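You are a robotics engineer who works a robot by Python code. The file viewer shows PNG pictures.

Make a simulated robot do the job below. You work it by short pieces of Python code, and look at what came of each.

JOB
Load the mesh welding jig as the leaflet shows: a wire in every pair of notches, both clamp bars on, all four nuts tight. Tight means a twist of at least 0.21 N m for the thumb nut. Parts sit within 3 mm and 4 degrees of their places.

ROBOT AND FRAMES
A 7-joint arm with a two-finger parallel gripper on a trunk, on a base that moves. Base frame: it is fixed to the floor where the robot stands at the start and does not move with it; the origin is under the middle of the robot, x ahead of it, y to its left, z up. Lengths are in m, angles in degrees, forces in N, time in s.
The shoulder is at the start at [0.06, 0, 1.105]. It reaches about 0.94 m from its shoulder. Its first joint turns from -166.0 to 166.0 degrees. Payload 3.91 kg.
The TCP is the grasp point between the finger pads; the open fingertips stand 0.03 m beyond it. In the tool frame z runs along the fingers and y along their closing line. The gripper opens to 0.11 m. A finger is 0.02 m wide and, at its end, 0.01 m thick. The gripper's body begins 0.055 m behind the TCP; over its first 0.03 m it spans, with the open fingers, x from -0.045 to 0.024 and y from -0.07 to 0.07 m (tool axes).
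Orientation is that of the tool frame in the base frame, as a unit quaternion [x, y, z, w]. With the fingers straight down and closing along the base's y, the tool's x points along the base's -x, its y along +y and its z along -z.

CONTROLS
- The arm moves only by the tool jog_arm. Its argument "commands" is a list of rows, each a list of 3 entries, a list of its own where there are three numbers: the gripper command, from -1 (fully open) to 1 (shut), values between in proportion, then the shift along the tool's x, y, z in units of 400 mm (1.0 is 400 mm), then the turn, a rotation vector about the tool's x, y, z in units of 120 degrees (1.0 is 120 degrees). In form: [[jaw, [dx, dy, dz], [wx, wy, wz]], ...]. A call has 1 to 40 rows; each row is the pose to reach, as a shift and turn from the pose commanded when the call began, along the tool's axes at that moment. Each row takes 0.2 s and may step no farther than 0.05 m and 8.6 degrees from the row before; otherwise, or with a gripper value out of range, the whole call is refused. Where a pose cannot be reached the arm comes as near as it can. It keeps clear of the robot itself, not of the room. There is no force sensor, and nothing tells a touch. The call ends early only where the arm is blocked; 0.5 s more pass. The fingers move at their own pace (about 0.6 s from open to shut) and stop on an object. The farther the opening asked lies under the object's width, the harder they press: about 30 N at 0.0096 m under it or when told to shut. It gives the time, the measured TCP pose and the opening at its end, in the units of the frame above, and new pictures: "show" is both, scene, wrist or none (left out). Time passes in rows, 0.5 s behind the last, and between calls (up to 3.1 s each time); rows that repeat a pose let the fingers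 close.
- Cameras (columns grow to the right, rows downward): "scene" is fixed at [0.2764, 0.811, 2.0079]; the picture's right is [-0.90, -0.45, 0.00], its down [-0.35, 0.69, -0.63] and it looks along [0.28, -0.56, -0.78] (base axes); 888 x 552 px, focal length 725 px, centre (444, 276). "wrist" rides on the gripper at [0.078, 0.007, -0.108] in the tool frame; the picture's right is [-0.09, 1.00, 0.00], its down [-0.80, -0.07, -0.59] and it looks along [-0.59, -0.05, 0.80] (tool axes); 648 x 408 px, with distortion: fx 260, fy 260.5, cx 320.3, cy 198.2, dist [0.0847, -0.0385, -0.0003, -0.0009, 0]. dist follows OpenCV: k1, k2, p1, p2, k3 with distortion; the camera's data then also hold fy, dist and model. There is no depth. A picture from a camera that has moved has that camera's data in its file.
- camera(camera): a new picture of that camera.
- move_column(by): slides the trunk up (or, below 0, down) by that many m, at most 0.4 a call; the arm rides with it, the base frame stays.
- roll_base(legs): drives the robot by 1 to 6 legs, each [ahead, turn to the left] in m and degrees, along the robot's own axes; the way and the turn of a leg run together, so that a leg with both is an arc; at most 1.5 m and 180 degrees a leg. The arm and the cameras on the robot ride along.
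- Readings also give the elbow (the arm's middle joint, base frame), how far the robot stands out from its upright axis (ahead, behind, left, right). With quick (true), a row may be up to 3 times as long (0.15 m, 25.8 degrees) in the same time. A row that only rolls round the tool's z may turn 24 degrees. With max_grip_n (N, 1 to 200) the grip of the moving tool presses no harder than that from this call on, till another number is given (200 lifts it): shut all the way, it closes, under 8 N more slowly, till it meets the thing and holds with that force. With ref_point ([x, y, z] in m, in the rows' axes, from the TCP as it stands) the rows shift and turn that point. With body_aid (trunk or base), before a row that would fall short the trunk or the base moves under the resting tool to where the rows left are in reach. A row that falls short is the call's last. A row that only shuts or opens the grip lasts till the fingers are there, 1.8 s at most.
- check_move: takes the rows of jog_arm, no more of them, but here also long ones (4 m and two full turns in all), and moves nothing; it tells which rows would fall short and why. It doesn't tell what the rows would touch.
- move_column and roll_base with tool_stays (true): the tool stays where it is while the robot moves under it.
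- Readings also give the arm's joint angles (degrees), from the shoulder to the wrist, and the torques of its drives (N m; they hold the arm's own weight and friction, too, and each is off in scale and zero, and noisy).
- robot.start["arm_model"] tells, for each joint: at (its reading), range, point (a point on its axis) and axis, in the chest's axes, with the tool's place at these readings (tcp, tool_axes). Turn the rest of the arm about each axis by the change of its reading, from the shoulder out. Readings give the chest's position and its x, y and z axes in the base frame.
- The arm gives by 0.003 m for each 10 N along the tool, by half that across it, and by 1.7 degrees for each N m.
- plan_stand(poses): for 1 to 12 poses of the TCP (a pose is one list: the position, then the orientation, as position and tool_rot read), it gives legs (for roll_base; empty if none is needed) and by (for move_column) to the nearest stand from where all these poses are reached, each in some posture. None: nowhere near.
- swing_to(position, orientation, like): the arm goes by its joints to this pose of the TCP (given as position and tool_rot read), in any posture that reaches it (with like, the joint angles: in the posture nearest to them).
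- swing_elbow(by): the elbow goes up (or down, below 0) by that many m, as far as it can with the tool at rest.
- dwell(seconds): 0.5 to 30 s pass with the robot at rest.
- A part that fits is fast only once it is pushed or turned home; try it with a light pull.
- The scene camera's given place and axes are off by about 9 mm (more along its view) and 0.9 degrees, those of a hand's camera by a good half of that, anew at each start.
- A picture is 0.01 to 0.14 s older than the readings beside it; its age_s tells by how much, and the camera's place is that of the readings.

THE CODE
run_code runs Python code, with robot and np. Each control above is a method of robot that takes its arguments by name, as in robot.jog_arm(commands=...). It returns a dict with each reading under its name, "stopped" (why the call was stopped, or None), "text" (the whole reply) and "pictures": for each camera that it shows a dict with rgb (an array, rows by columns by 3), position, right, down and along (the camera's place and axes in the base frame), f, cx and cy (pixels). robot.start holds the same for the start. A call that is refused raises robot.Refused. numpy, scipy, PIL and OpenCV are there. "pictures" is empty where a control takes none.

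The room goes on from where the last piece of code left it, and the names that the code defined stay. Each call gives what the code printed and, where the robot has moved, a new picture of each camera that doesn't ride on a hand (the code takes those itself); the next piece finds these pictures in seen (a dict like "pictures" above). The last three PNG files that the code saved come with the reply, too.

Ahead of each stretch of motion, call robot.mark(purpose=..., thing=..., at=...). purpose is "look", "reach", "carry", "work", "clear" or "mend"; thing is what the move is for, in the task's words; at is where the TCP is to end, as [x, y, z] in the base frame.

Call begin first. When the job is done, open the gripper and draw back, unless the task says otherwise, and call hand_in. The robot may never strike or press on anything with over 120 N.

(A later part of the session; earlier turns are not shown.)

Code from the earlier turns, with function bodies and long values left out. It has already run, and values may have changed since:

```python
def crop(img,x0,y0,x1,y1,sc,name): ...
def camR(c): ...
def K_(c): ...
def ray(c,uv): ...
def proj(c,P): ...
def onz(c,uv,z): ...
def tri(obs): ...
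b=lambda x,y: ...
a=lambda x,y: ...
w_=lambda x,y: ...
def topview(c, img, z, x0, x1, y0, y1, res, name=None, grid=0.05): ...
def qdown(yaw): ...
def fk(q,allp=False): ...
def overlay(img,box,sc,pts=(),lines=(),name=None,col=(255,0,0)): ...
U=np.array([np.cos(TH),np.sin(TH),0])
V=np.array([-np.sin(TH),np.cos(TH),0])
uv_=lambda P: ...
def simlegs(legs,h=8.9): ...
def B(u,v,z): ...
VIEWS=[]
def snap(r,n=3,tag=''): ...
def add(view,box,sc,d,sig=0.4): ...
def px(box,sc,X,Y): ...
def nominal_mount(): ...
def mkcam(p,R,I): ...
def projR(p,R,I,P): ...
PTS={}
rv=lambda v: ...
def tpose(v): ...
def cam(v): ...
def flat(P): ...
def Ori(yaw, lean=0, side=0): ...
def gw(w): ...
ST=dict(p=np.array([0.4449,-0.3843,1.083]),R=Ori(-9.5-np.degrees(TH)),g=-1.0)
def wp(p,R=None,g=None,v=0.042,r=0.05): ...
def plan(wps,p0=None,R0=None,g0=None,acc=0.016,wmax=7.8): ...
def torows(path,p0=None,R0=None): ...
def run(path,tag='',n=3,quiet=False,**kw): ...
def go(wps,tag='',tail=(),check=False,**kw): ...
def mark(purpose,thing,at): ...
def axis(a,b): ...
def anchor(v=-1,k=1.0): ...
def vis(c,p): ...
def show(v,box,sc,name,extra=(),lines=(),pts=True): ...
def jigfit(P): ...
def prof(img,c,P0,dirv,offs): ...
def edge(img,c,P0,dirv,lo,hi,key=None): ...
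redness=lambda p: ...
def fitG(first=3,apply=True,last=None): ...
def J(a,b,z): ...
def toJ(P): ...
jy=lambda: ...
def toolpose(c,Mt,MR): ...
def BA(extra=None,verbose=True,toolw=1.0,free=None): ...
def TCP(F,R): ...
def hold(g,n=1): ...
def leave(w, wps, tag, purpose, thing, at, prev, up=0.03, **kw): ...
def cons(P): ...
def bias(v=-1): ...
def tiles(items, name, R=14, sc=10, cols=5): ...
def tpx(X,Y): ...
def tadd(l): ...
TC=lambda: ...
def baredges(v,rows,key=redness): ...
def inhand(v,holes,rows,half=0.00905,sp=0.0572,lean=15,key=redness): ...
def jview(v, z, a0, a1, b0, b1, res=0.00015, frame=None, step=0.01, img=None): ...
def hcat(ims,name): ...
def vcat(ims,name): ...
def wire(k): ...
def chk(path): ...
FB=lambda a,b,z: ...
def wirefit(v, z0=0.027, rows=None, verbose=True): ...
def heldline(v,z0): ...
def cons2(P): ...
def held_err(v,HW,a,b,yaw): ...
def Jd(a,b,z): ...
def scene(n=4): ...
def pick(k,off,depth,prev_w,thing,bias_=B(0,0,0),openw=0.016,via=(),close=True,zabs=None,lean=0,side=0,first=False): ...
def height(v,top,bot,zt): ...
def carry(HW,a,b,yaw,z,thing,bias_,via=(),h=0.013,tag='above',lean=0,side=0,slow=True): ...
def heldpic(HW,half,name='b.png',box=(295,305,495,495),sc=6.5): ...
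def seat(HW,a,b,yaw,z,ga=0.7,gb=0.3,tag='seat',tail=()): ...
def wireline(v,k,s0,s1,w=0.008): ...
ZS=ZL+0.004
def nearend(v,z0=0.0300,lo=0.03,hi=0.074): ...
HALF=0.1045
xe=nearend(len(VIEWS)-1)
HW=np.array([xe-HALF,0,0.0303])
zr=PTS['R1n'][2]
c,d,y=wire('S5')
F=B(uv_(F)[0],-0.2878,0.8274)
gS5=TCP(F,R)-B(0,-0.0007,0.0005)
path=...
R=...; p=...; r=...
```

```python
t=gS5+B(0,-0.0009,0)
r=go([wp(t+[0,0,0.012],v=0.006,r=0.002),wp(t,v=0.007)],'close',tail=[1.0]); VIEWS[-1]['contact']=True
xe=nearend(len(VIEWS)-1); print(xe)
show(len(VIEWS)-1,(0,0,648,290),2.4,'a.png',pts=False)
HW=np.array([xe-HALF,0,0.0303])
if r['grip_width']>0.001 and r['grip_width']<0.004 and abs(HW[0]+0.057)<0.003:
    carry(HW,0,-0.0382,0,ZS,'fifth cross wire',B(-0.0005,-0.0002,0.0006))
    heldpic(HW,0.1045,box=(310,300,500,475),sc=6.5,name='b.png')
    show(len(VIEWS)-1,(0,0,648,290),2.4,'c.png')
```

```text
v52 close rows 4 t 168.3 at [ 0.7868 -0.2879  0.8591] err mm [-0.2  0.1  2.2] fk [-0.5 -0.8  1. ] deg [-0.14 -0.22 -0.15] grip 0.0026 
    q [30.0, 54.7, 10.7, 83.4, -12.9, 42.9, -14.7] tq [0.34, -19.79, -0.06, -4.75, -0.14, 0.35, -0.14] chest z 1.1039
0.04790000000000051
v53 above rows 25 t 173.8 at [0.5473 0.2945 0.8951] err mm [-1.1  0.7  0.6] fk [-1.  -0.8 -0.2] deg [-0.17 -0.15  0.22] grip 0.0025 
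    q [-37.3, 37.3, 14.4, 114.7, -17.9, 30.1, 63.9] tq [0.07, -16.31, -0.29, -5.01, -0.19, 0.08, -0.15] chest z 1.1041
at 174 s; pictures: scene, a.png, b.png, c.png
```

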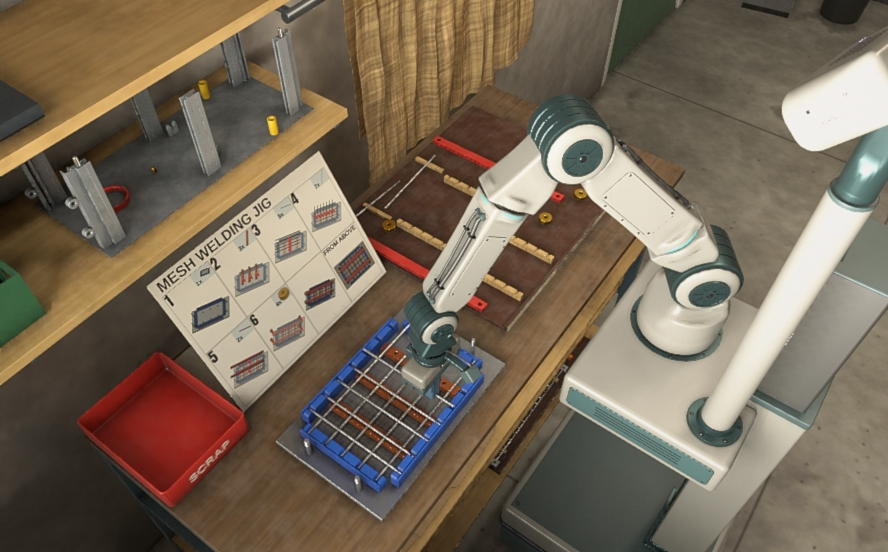

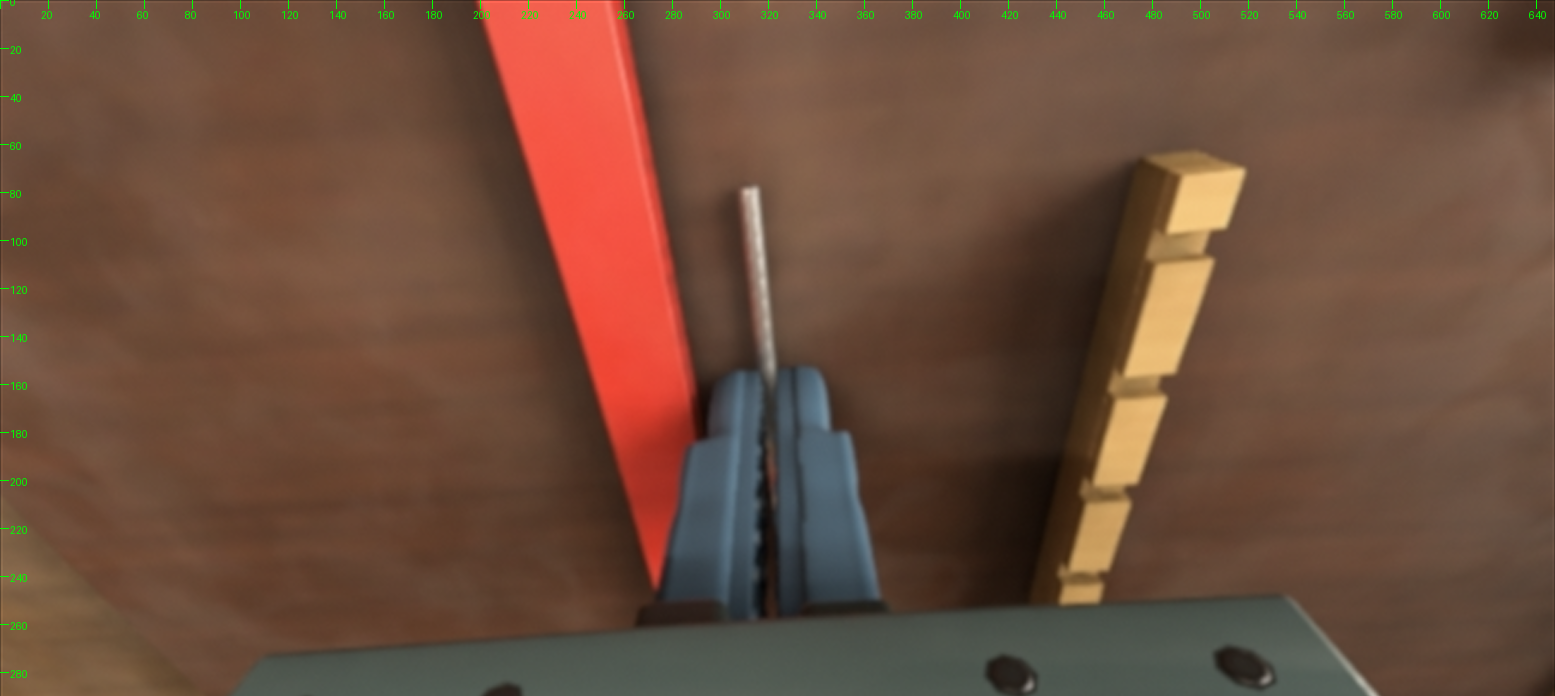

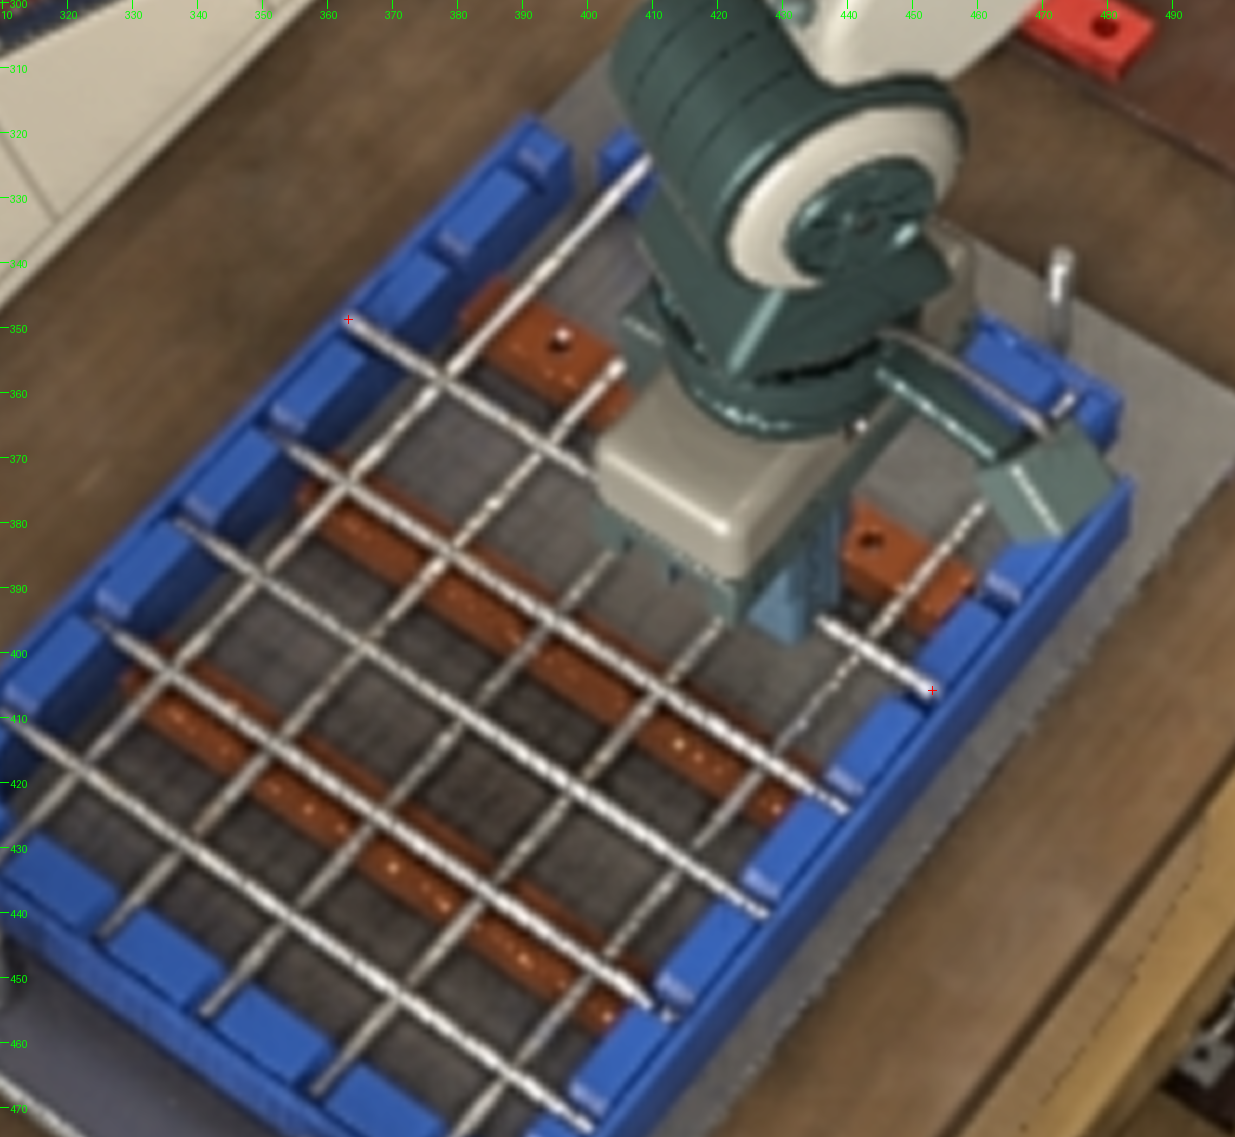

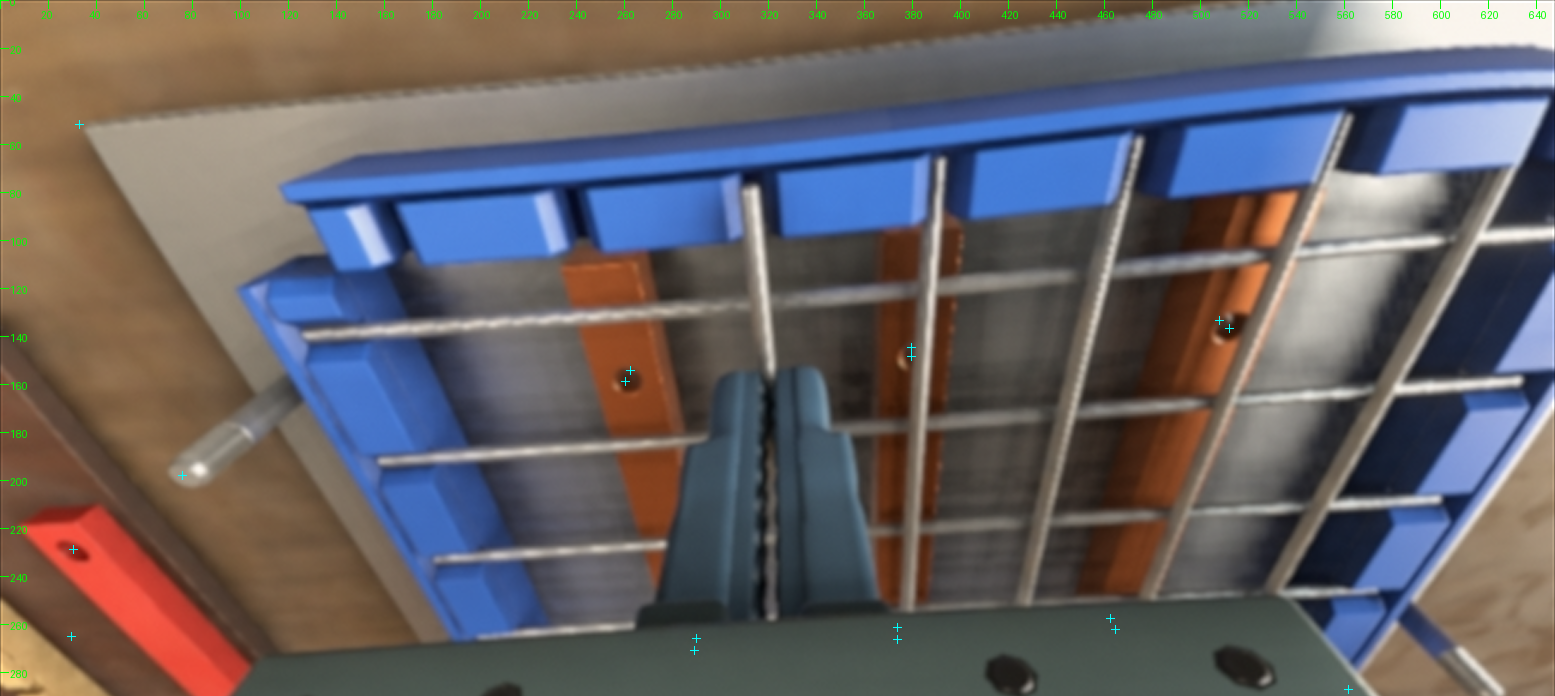

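```python
r=seat(HW,0,-0.0382,0,ZS+0.0005,ga=0.5,gb=0.4)
c,d,y=wire('S11'); inc=np.degrees(np.arcsin(d[2])); print(uv_(c),y,inc,uv_(Ori(y,inc)[:,0]),uv_(d))
HW=pick('S11',-0.055,0.003,0.012,'sixth cross wire',B(0,0,0.0003),openw=0.018,lean=inc,via=[wp(B(0.72,0.03,0.985),r=0.2)])
show(len(VIEWS)-1,(0,0,648,290),2.4,'a.png')
overlay(scene(),(310,300,500,475),6.5,name='c.png')
```

```text
held at [-0.0005 -0.0372  0.865 ] yaw err 0.22
v54 seat rows 3 t 174.6 at [0.5488 0.2936 0.8826] err mm [0.2 0.2 0.8] fk [ 0.4 -0.9  0.3] deg [-0.01 -0.19  0.18] grip 0.0025 
    q [-37.6, 38.8, 13.7, 114.6, -18.3, 28.5, 64.2] tq [1.25, -16.72, -0.51, -3.88, -0.26, 0.4, -0.12] chest z 1.1041
now at [ 0.0011 -0.0381  0.8525]
[ 0.938  -0.1566  0.8348] 92.59616872368794 -2.6802976053392857 [ 0.0452 -0.9979  0.0468] [-0.0452  0.9979 -0.0468]
v55 atS11 rows 30 t 181.2 at [ 0.9405 -0.2113  0.8639] err mm [ 0.1 -1.2 -0.1] fk [-0.4 -1.3 -0.4] deg [ 0.04  0.15 -0.13] grip 0.0175 
    q [20.4, 76.9, 28.8, 37.8, -32.8, 69.8, -94.2] tq [0.59, -26.48, 1.1, -6.74, -0.23, 0.12, -0.13] chest z 1.1043
wire in tool [-0.056   0.0001  0.0266] [-1.      0.0021  0.0008]
at 181 s; pictures: scene, a.png, c.png
```

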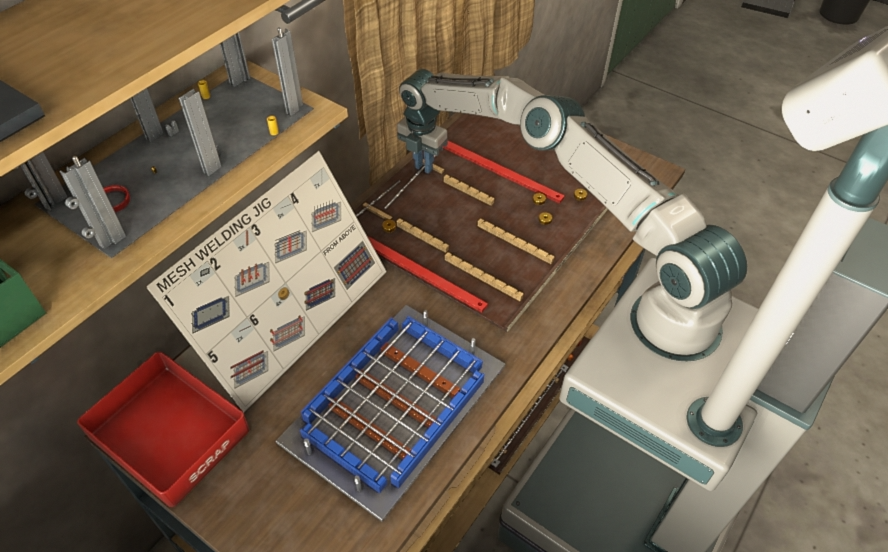

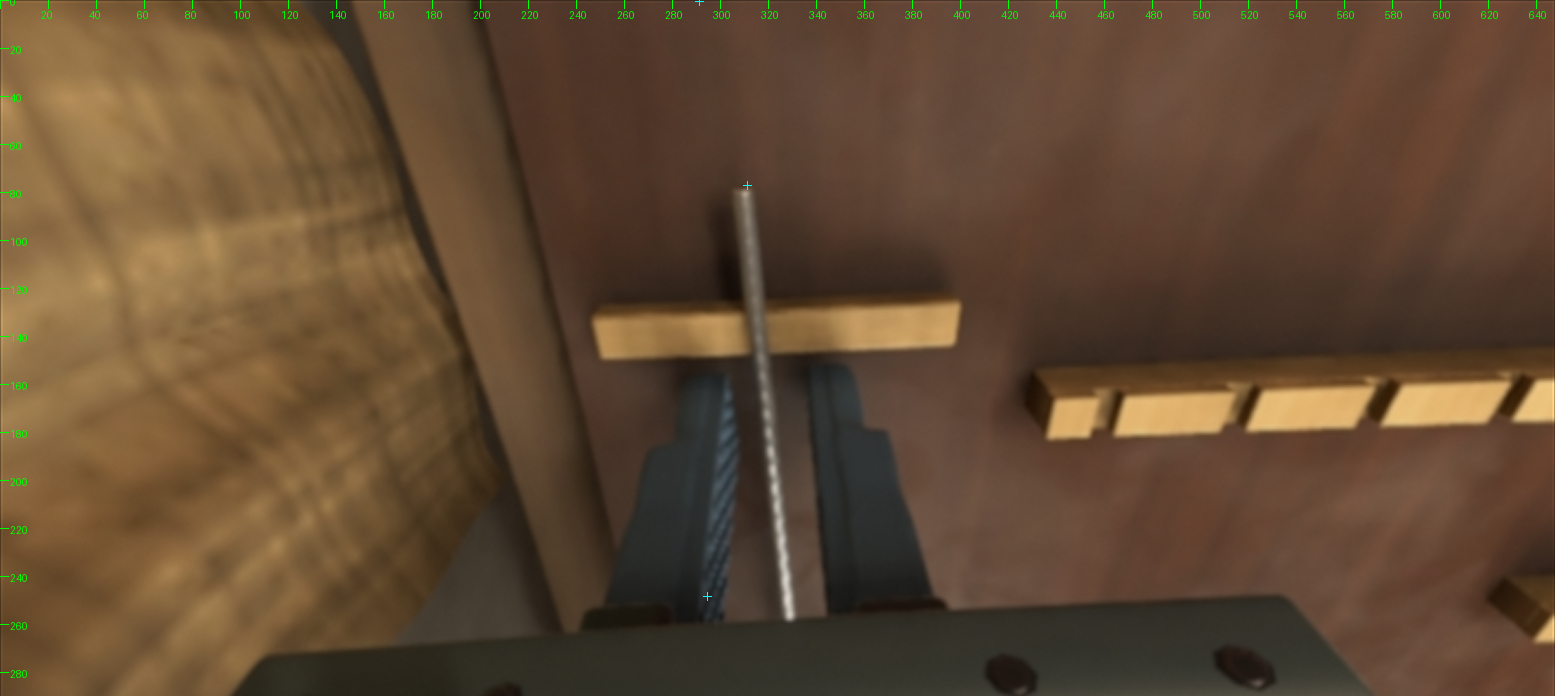

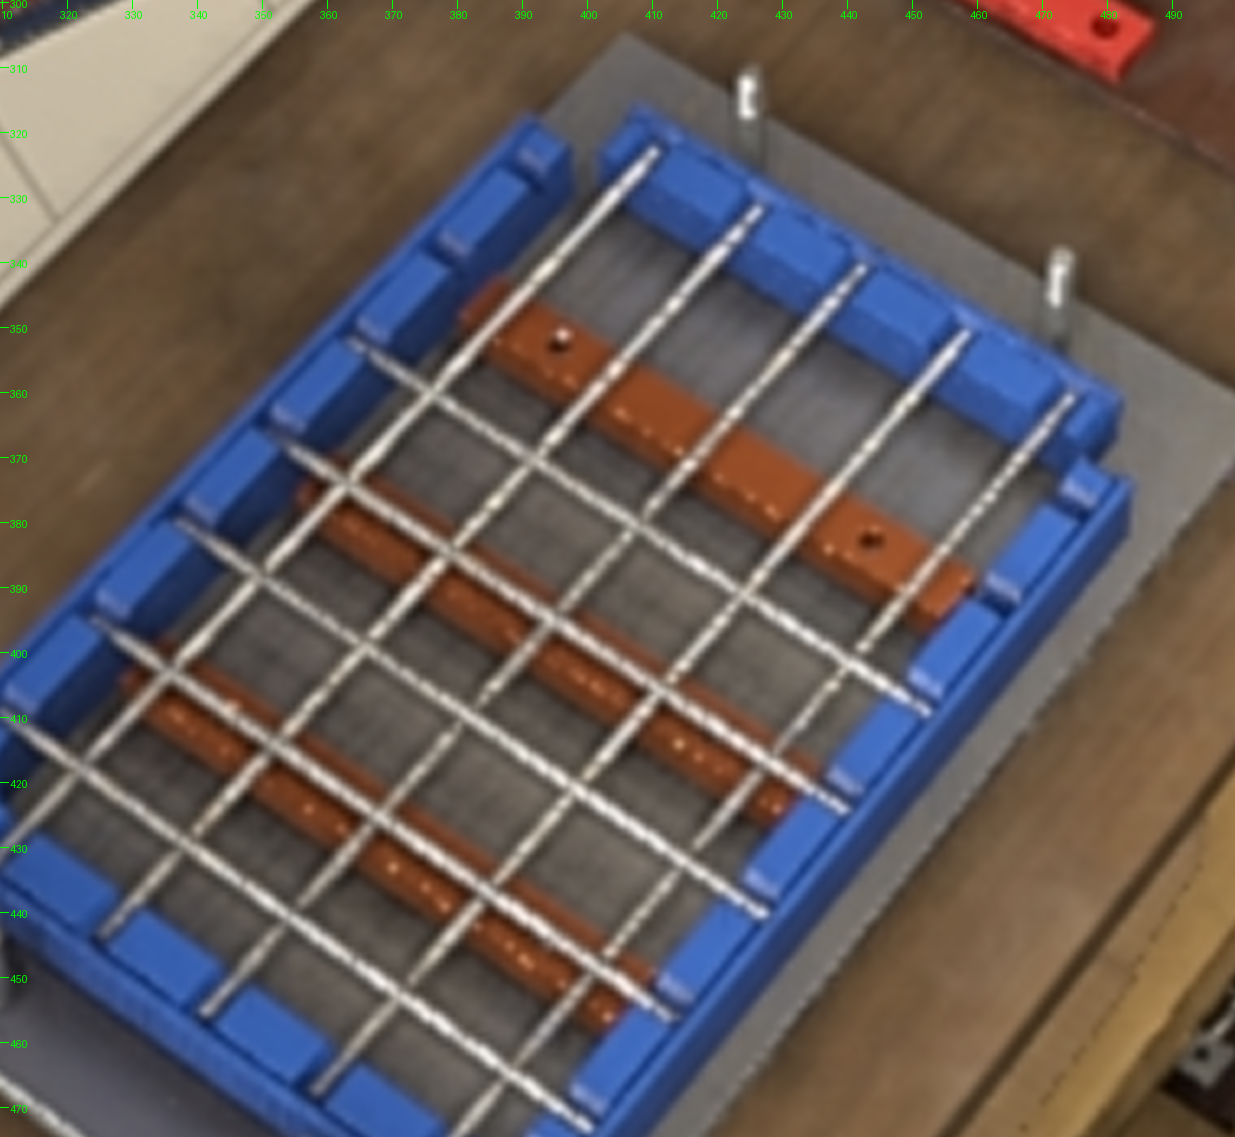

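```python
cs=cam('S')
br=uv_(onz(cs,(386.3,271.5),0.825)); bl=uv_(onz(cs,(244.5,409.5),0.825))
def onv(c,uv,v):
    r_=ray(c,uv); s=(v-c['position']@V)/(r_@V); return uv_(c['position']+s*r_)
def onu(c,uv,u):
    r_=ray(c,uv); s=(u-c['position']@U)/(r_@U); return uv_(c['position']+s*r_)
print('leaflet',br,bl,onv(cs,(319,151),br[1]),onv(cs,(147,286),bl[1]))
print('shelf back corner on wall',onu(cs,(252,63),1.17)); zsf=onu(cs,(252,63),1.17)[2]; print('front',uv_(onz(cs,(347,110),zsf)),uv_(onz(cs,(0,365),zsf)))
for u_ in (1.05,1.08,1.11,1.14): print(u_,'curtain edge',onu(cs,(369,187),u_),onu(cs,(346,20),u_),onu(cam(7),(560,186),u_),onu(cam(7),(620,290),u_),'bottom',onu(cs,(411,152),u_),onu(cam(55),(206,205),u_))
r=run(hold(1.0),'close')
xe=nearend(len(VIEWS)-1,z0=0.0278); print(xe)
```

```text
leaflet [0.8149 0.0926 0.825 ] [0.8199 0.5071 0.825 ] [0.964  0.0926 1.085 ] [0.9755 0.5071 1.0752]
shelf back corner on wall [1.17   0.0439 1.1744]
front [0.9204 0.0473 1.1744] [0.9397 0.7504 1.1744]
1.05 curtain edge [ 1.05   -0.1306  0.7715] [ 1.05   -0.1111  1.2361] [ 1.05   -0.1432  0.7913] [ 1.05   -0.1579  0.914 ] bottom [ 1.05   -0.3027  0.7649] [ 1.05   -0.1461  0.7702]
1.08 curtain edge [ 1.08   -0.1627  0.7304] [ 1.08   -0.1426  1.2103] [ 1.08   -0.1147  0.7687] [ 1.08  -0.131  0.905] bottom [ 1.08   -0.3405  0.7236] [ 1.08   -0.1098  0.7178]
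1.11 curtain edge [ 1.11   -0.1948  0.6893] [ 1.11   -0.174   1.1846] [ 1.11   -0.0861  0.7462] [ 1.11   -0.1041  0.8959] bottom [ 1.11   -0.3783  0.6823] [ 1.11   -0.0734  0.6654]
1.14 curtain edge [ 1.14   -0.2269  0.6482] [ 1.14   -0.2055  1.1588] [ 1.14   -0.0575  0.7236] [ 1.14   -0.0771  0.8869] bottom [ 1.14   -0.4161  0.6409] [ 1.14   -0.0371  0.6129]
v56 close rows 1 t 181.8 at [ 0.9404 -0.2114  0.8638] err mm [ 0.  -1.3 -0.2] fk [-0.9 -1.6 -1. ] deg [ 0.06  0.18 -0.15] grip 0.0026 
    q [20.4, 77.0, 28.8, 37.7, -32.8, 69.9, -94.2] tq [0.45, -25.91, 1.36, -6.27, -0.25, 0.14, -0.17] chest z 1.1043
0.04775000000000051
at 182 s; pictures: scene
```

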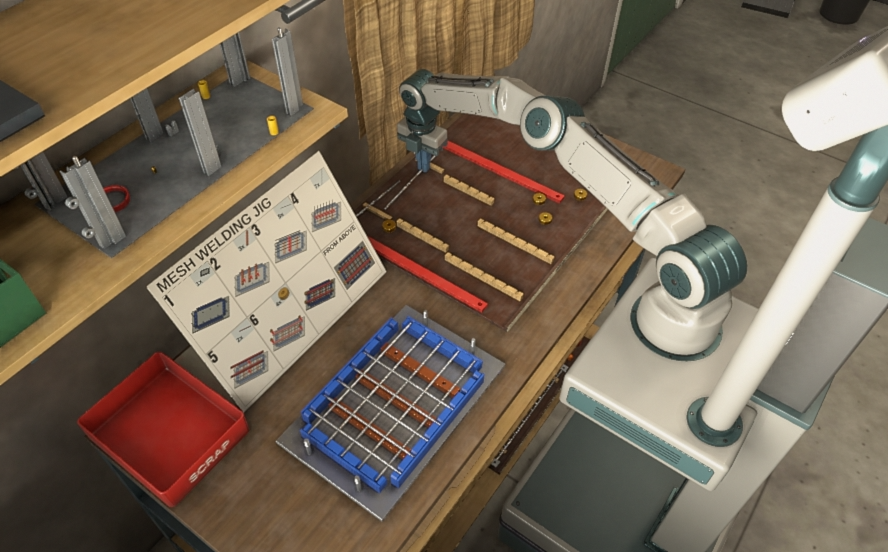

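```python
HW=np.array([xe-HALF,0,0.0278])
carry(HW,0,-0.0764,0,ZS,'sixth cross wire',B(-0.0005,0.0002,0.0005),via=[wp(B(0.73,-0.09,0.985),Ori(45),r=0.2)])
heldpic(HW,0.1045,box=(320,295,510,465),sc=6.5,name='b.png')
show(len(VIEWS)-1,(0,0,648,290),2.4,'c.png')
```

```text
v57 above rows 26 t 187.3 at [0.5484 0.2536 0.8938] err mm [ 0.4 -1.6  1.7] fk [-0.2 -2.4  0.3] deg [0.18 0.3  0.02] grip 0.0026 
    q [-32.4, 35.2, 15.2, 120.3, -18.8, 26.8, 61.5] tq [0.11, -16.22, 0.04, -3.9, -0.24, 0.07, -0.09] chest z 1.1043
at 187 s; pictures: scene, b.png, c.png
```

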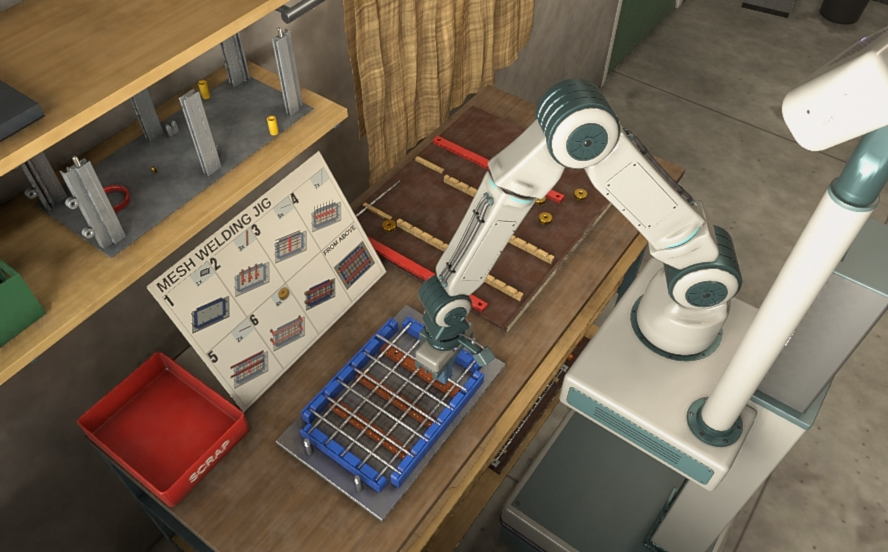

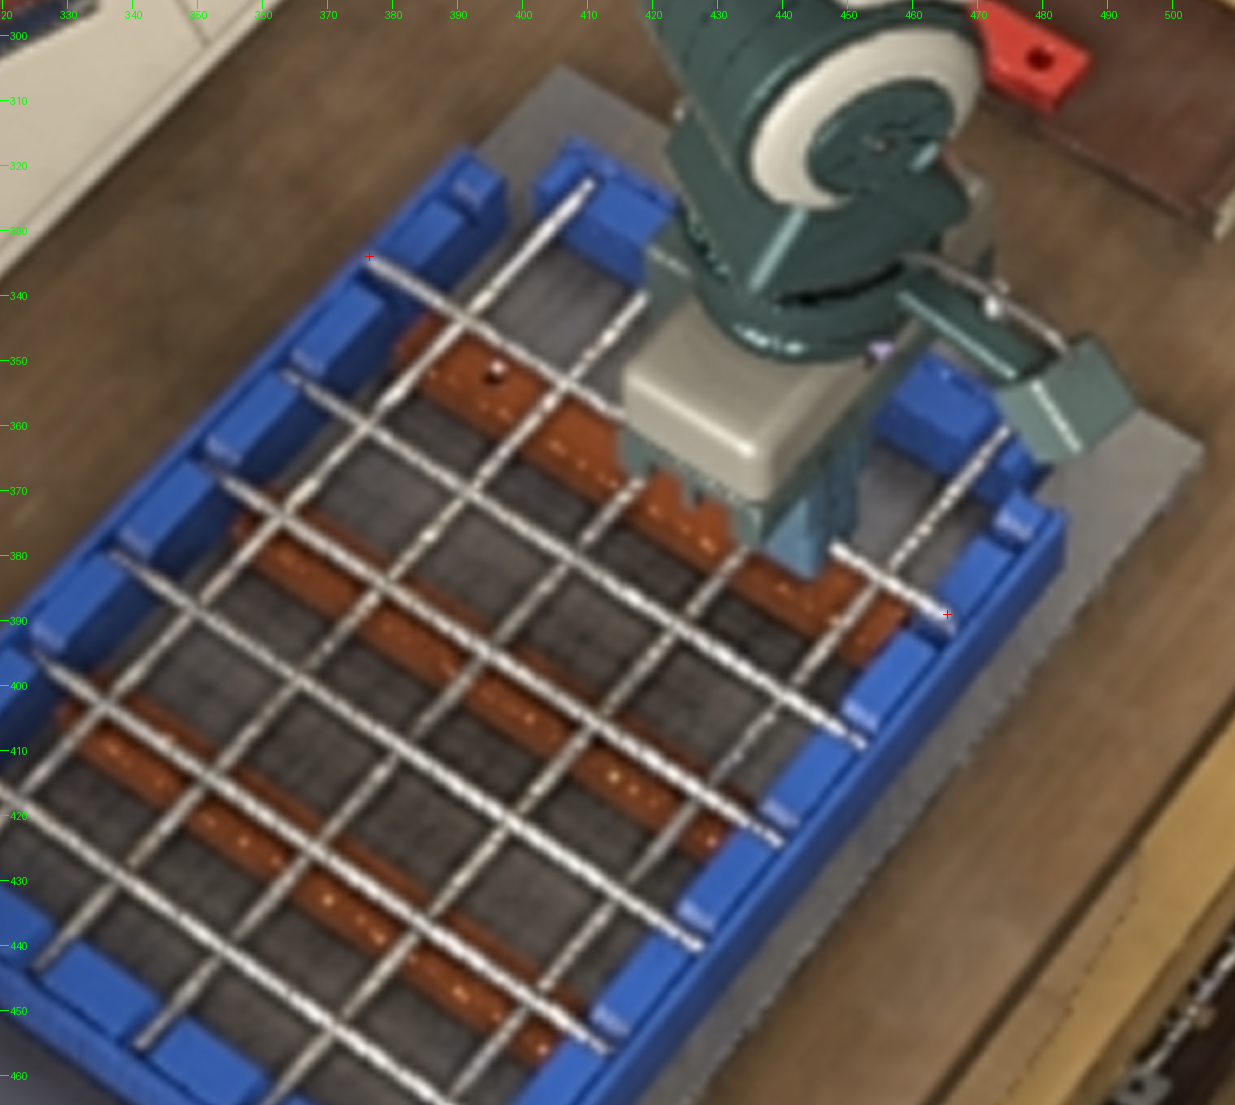

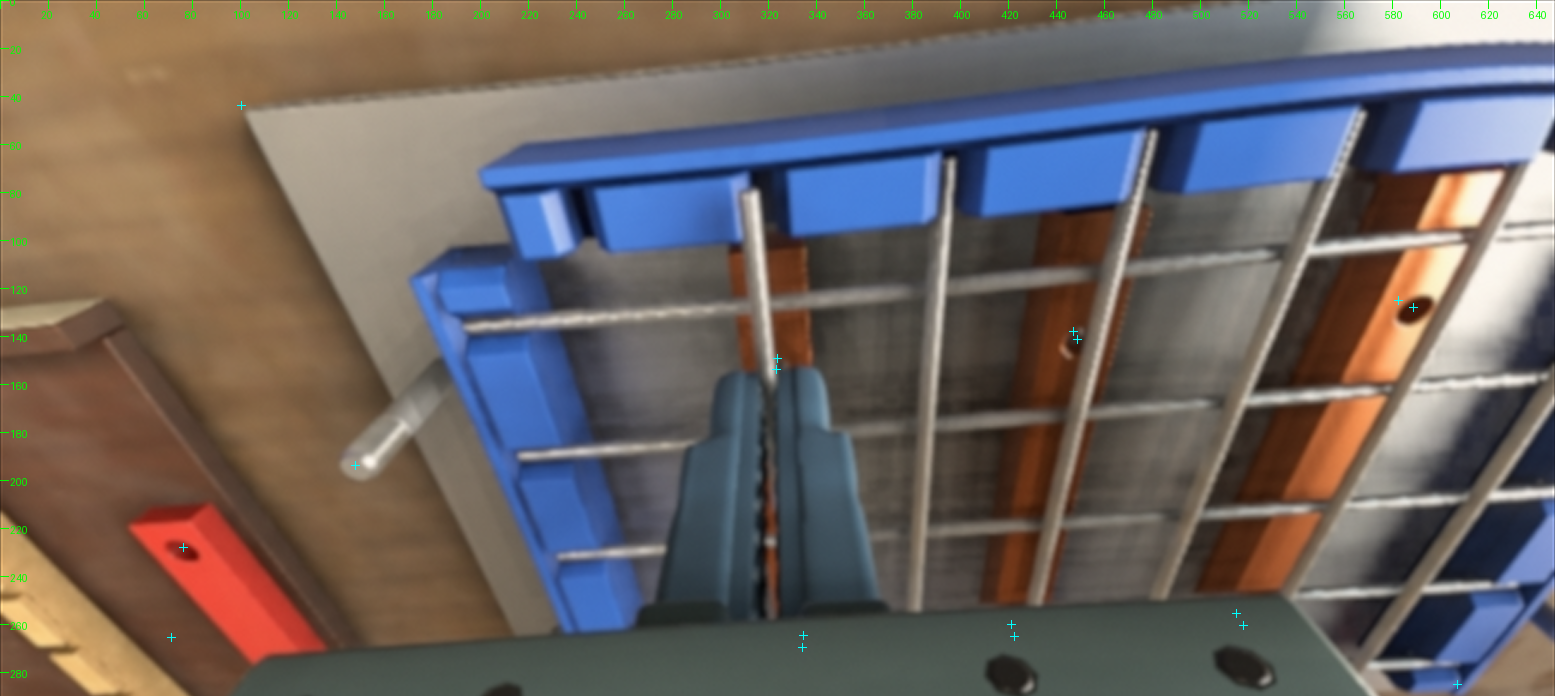

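```python
r=seat(HW,0,-0.0764,0,ZS+0.0005,ga=0.5,gb=0.7)
sp=lambda X,Y:px((345,140),7,X,Y)
print('stick2',[uv_(onz(cs,sp(*p),0.8352)) for p in ((143,437),(124,455),(331,540),(312,555))])
print('stick1',[uv_(onz(cs,sp(*p),0.8352)) for p in ((510,110),(489,133),(695,208),(676,230))],uv_(onz(cam(55),(250,149),0.8352)),uv_(onz(cam(55),(397,144),0.8352)))
def plane(c,a_,b_):
    n=np.cross(ray(c,a_),ray(c,b_)); return n/np.linalg.norm(n),c['position']
n1,p1=plane(cs,sp(386,285),sp(85,527)); 
for v,a_,b_ in ((19,(26.3,187),(101,280.5)),(14,(0,203.5),(75,288)),(39,(0,264),(27,290))):
    n2,p2=plane(cam(v),a_,b_); d=np.cross(n1,n2); d/=np.linalg.norm(d); d*=np.sign(d@V)
    P=np.linalg.solve(np.array([n1,n2,V]),[n1@p1,n2@p2,-0.097]); print(v,uv_(P),uv_(d))
print(uv_(PTS['S12r']))
for zz in (0.836,0.838,0.840): print(uv_(onz(cs,sp(85,527),zz)),uv_(onz(cs,sp(165,462),zz)))
show(39,(0,180,140,300),8,'a.png',pts=False); show(19,(0,150,140,300),8,'b.png',pts=False)
```

```text
held at [ 0.0007 -0.0781  0.8657] yaw err 0.02
v58 seat rows 3 t 188.3 at [0.5477 0.2565 0.8794] err mm [-0.   0.1  0.6] fk [ 0.5 -0.9  0.5] deg [0.19 0.25 0.1 ] grip 0.0026 
    q [-33.0, 37.1, 14.8, 119.9, -20.4, 25.3, 63.1] tq [-0.32, -16.36, -0.08, -3.44, -0.19, -0.01, -0.12] chest z 1.1042
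now at [-0.     -0.0751  0.8513]
stick2 [array([ 0.9792, -0.0366,  0.8352]), array([ 0.9789, -0.0265,  0.8352]), array([ 0.8998, -0.0357,  0.8352]), array([ 0.9006, -0.0268,  0.8352])]
stick1 [array([ 0.9789, -0.2381,  0.8352]), array([ 0.9775, -0.2241,  0.8352]), array([ 0.8969, -0.2348,  0.8352]), array([ 0.8957, -0.2219,  0.8352])] [ 0.9785 -0.2269  0.8352] [ 0.8993 -0.226   0.8352]
19 [ 0.9632 -0.097   0.8334] [0.0091 0.9976 0.068 ]
14 [ 0.964  -0.097   0.8323] [0.0122 0.9979 0.0637]
39 [ 0.961  -0.097   0.8363] [0.0392 0.9989 0.0275]
[ 0.9633 -0.1457  0.8296]
[0.9675 0.0071 0.836 ] [ 0.9654 -0.0313  0.836 ]
[0.9661 0.0085 0.838 ] [ 0.964  -0.0298  0.838 ]
[0.9647 0.0099 0.84  ] [ 0.9626 -0.0283  0.84  ]
at 188 s; pictures: scene, a.png, b.png
```

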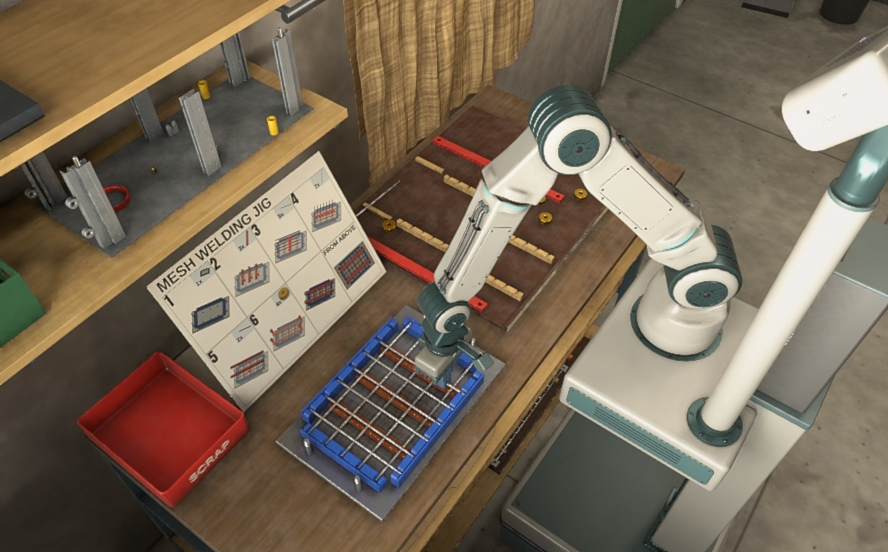

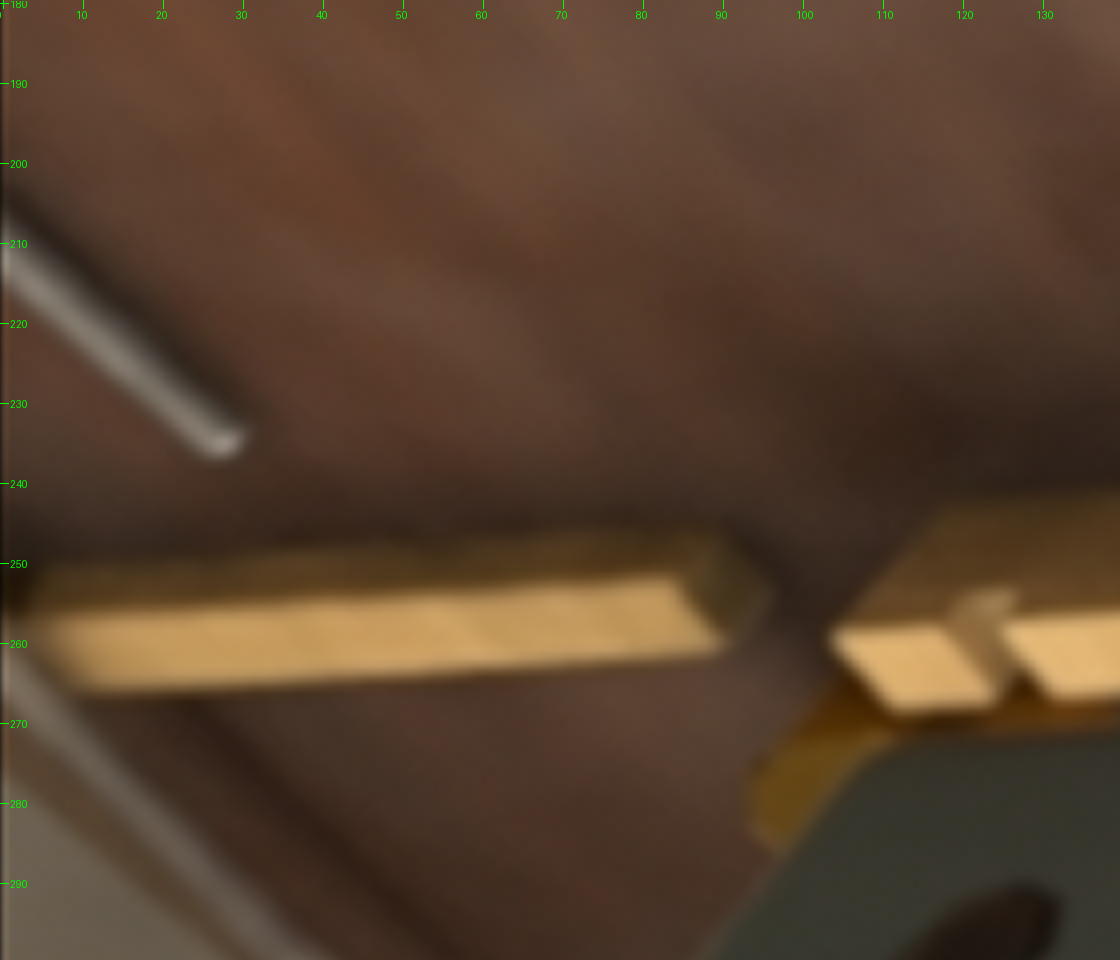

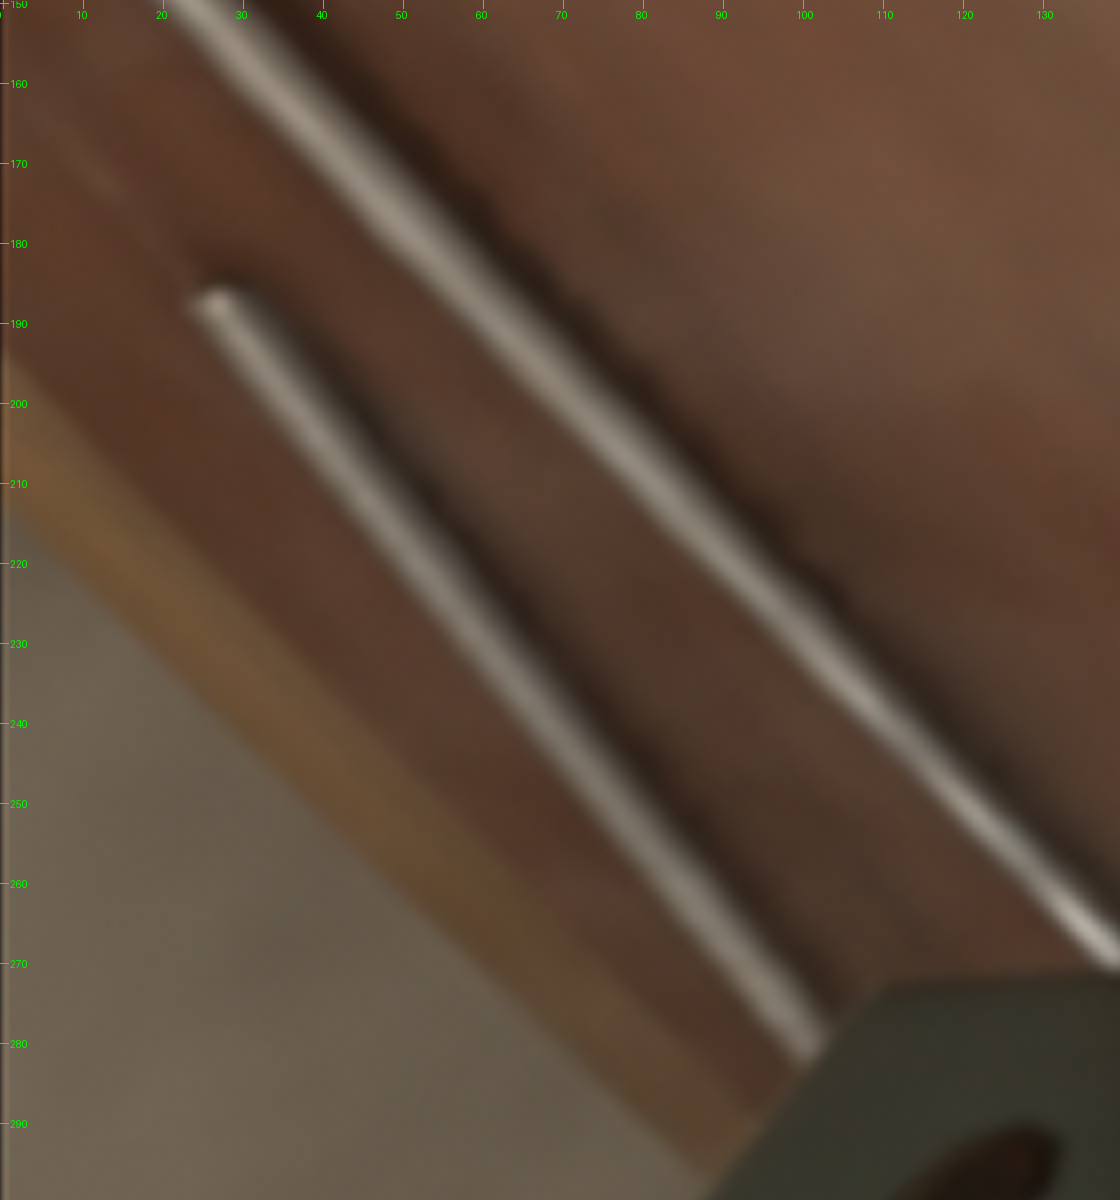

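```python
dd=B(0.0105,1,np.tan(np.radians(4.0))); dd/=np.linalg.norm(dd); PTS['S12l']=PTS['S12r']+0.209*dd
c,d,y=wire('S12'); inc=np.degrees(np.arcsin(d[2])); print(uv_(c),y,inc,uv_(Ori(y,inc,4)[:,2]))
HW=pick('S12',-0.056,0.0026,0.012,'seventh cross wire',B(0,-0.001,0),openw=0.0152,lean=inc,side=4,via=[wp(B(0.76,-0.02,0.98),r=0.2)])
show(len(VIEWS)-1,(0,0,648,290),2.4,'a.png')
overlay(scene(),(320,295,510,465),6.5,name='c.png')
```

```text
[ 0.9644 -0.0415  0.8369] 89.39841642265917 3.999780233874892 [ 0.0705  0.0688 -0.9951]
v59 atS12 rows 30 t 195.1 at [ 0.9623 -0.0991  0.8613] err mm [ 0.6 -0.6  1.1] fk [-0.4 -1.6  0.3] deg [-0.07  0.28 -0.22] grip 0.0157 
    q [15.5, 76.5, 33.6, 41.4, -31.5, 64.7, -83.5] tq [0.44, -25.08, 2.26, -6.7, -0.14, 0.01, -0.11] chest z 1.1038
wire in tool [-0.0558  0.0005  0.0283] [-1.      0.0041 -0.0015]
at 195 s; pictures: scene, a.png, c.png
```

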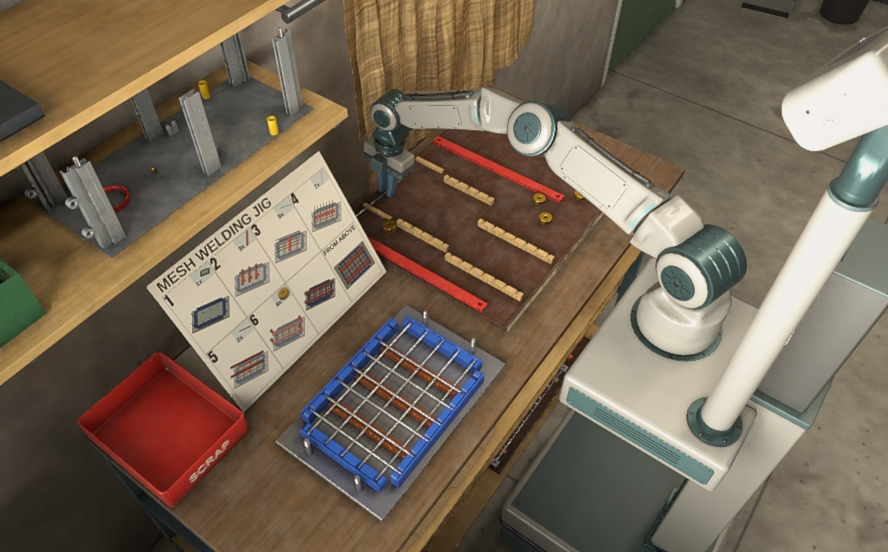

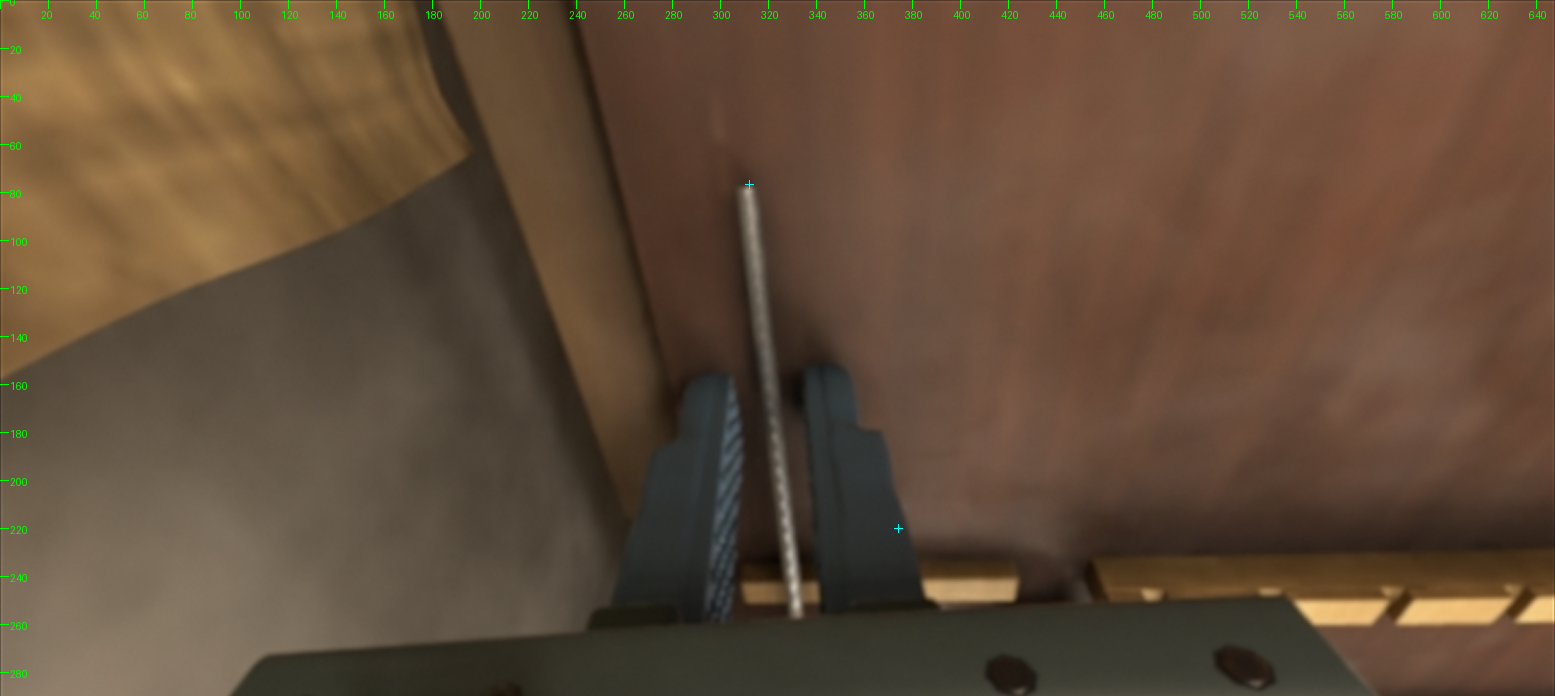

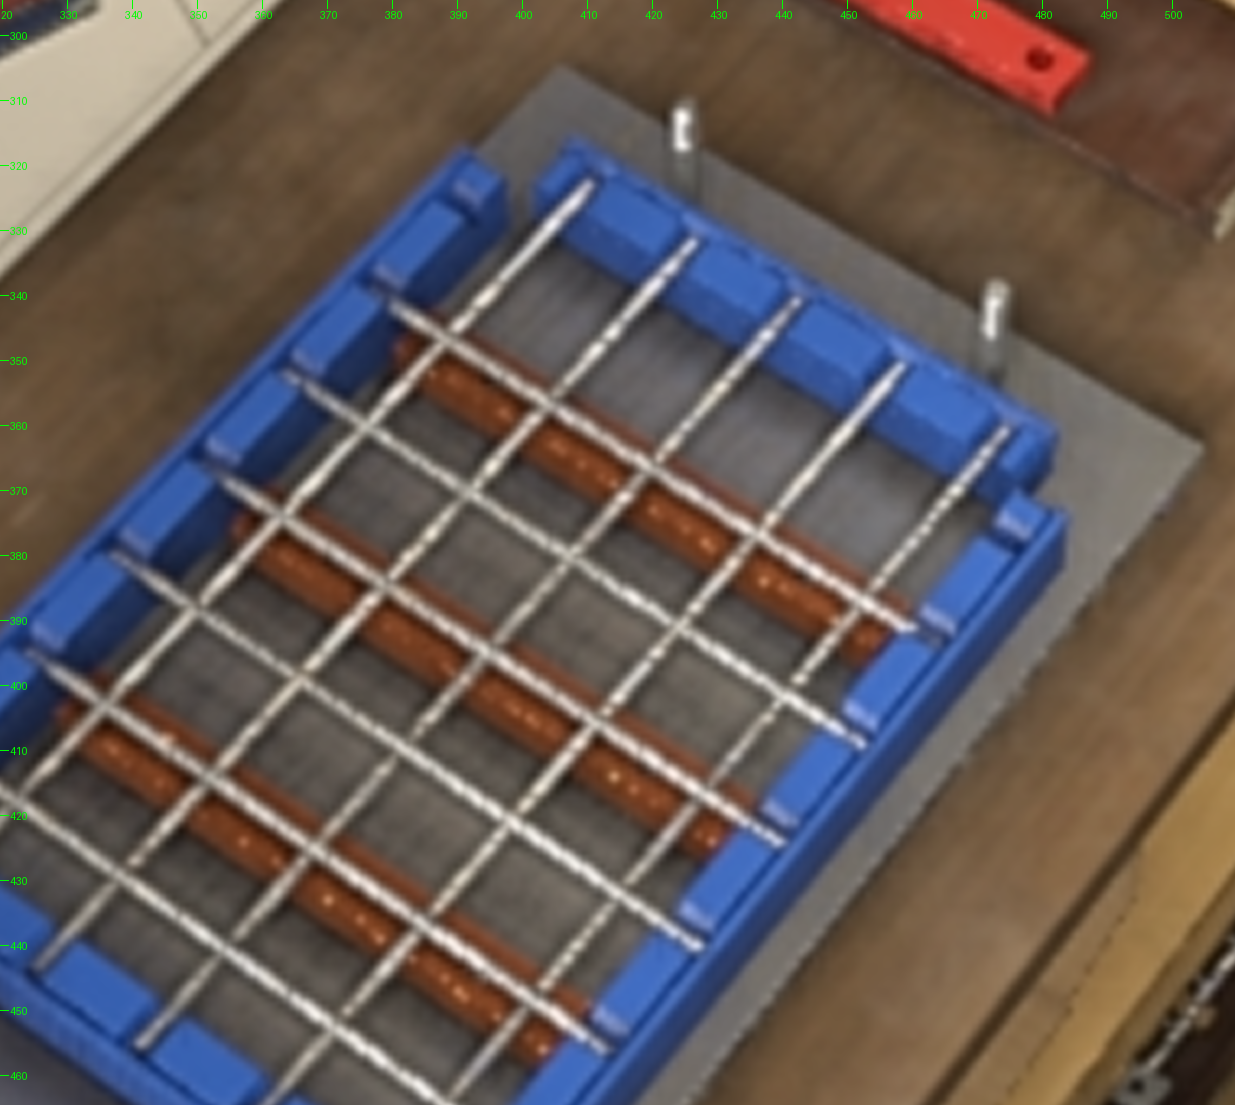

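```python
r=run(hold(1.0),'close')
xe=nearend(len(VIEWS)-1,z0=0.0293); print(xe)
HW=np.array([xe-HALF,0,0.0293])
if r['grip_width']>0.001 and abs(HW[0]+0.057)<0.003:
    carry(HW,0,-0.1146,0,ZS,'seventh cross wire',B(0,-0.0003,0.0007),via=[wp(B(0.73,-0.09,0.98),Ori(50),r=0.2)])
    heldpic(HW,0.1045,box=(330,285,520,455),sc=6.5,name='b.png')
    show(len(VIEWS)-1,(0,0,648,290),2.4,'c.png')
```

```text
v60 close rows 1 t 195.7 at [ 0.9625 -0.0988  0.8613] err mm [ 0.8 -0.4  1.1] fk [ 0.2 -0.7  0.8] deg [-0.08  0.26 -0.21] grip 0.0026 
    q [15.4, 76.5, 33.6, 41.3, -31.5, 64.7, -83.5] tq [0.24, -25.45, 2.36, -6.37, -0.11, 0.01, -0.14] chest z 1.1038
0.04815000000000052
v61 above rows 24 t 200.8 at [0.5477 0.2177 0.8935] err mm [-0.1  0.2  0.1] fk [ 0.1 -0.6 -0.4] deg [-0.1   0.18  0.03] grip 0.0026 
    q [-27.1, 33.4, 17.0, 124.9, -22.4, 24.7, 61.6] tq [0.23, -15.45, -0.26, -3.81, -0.21, 0.12, -0.12] chest z 1.1045
at 201 s; pictures: scene, b.png, c.png
```

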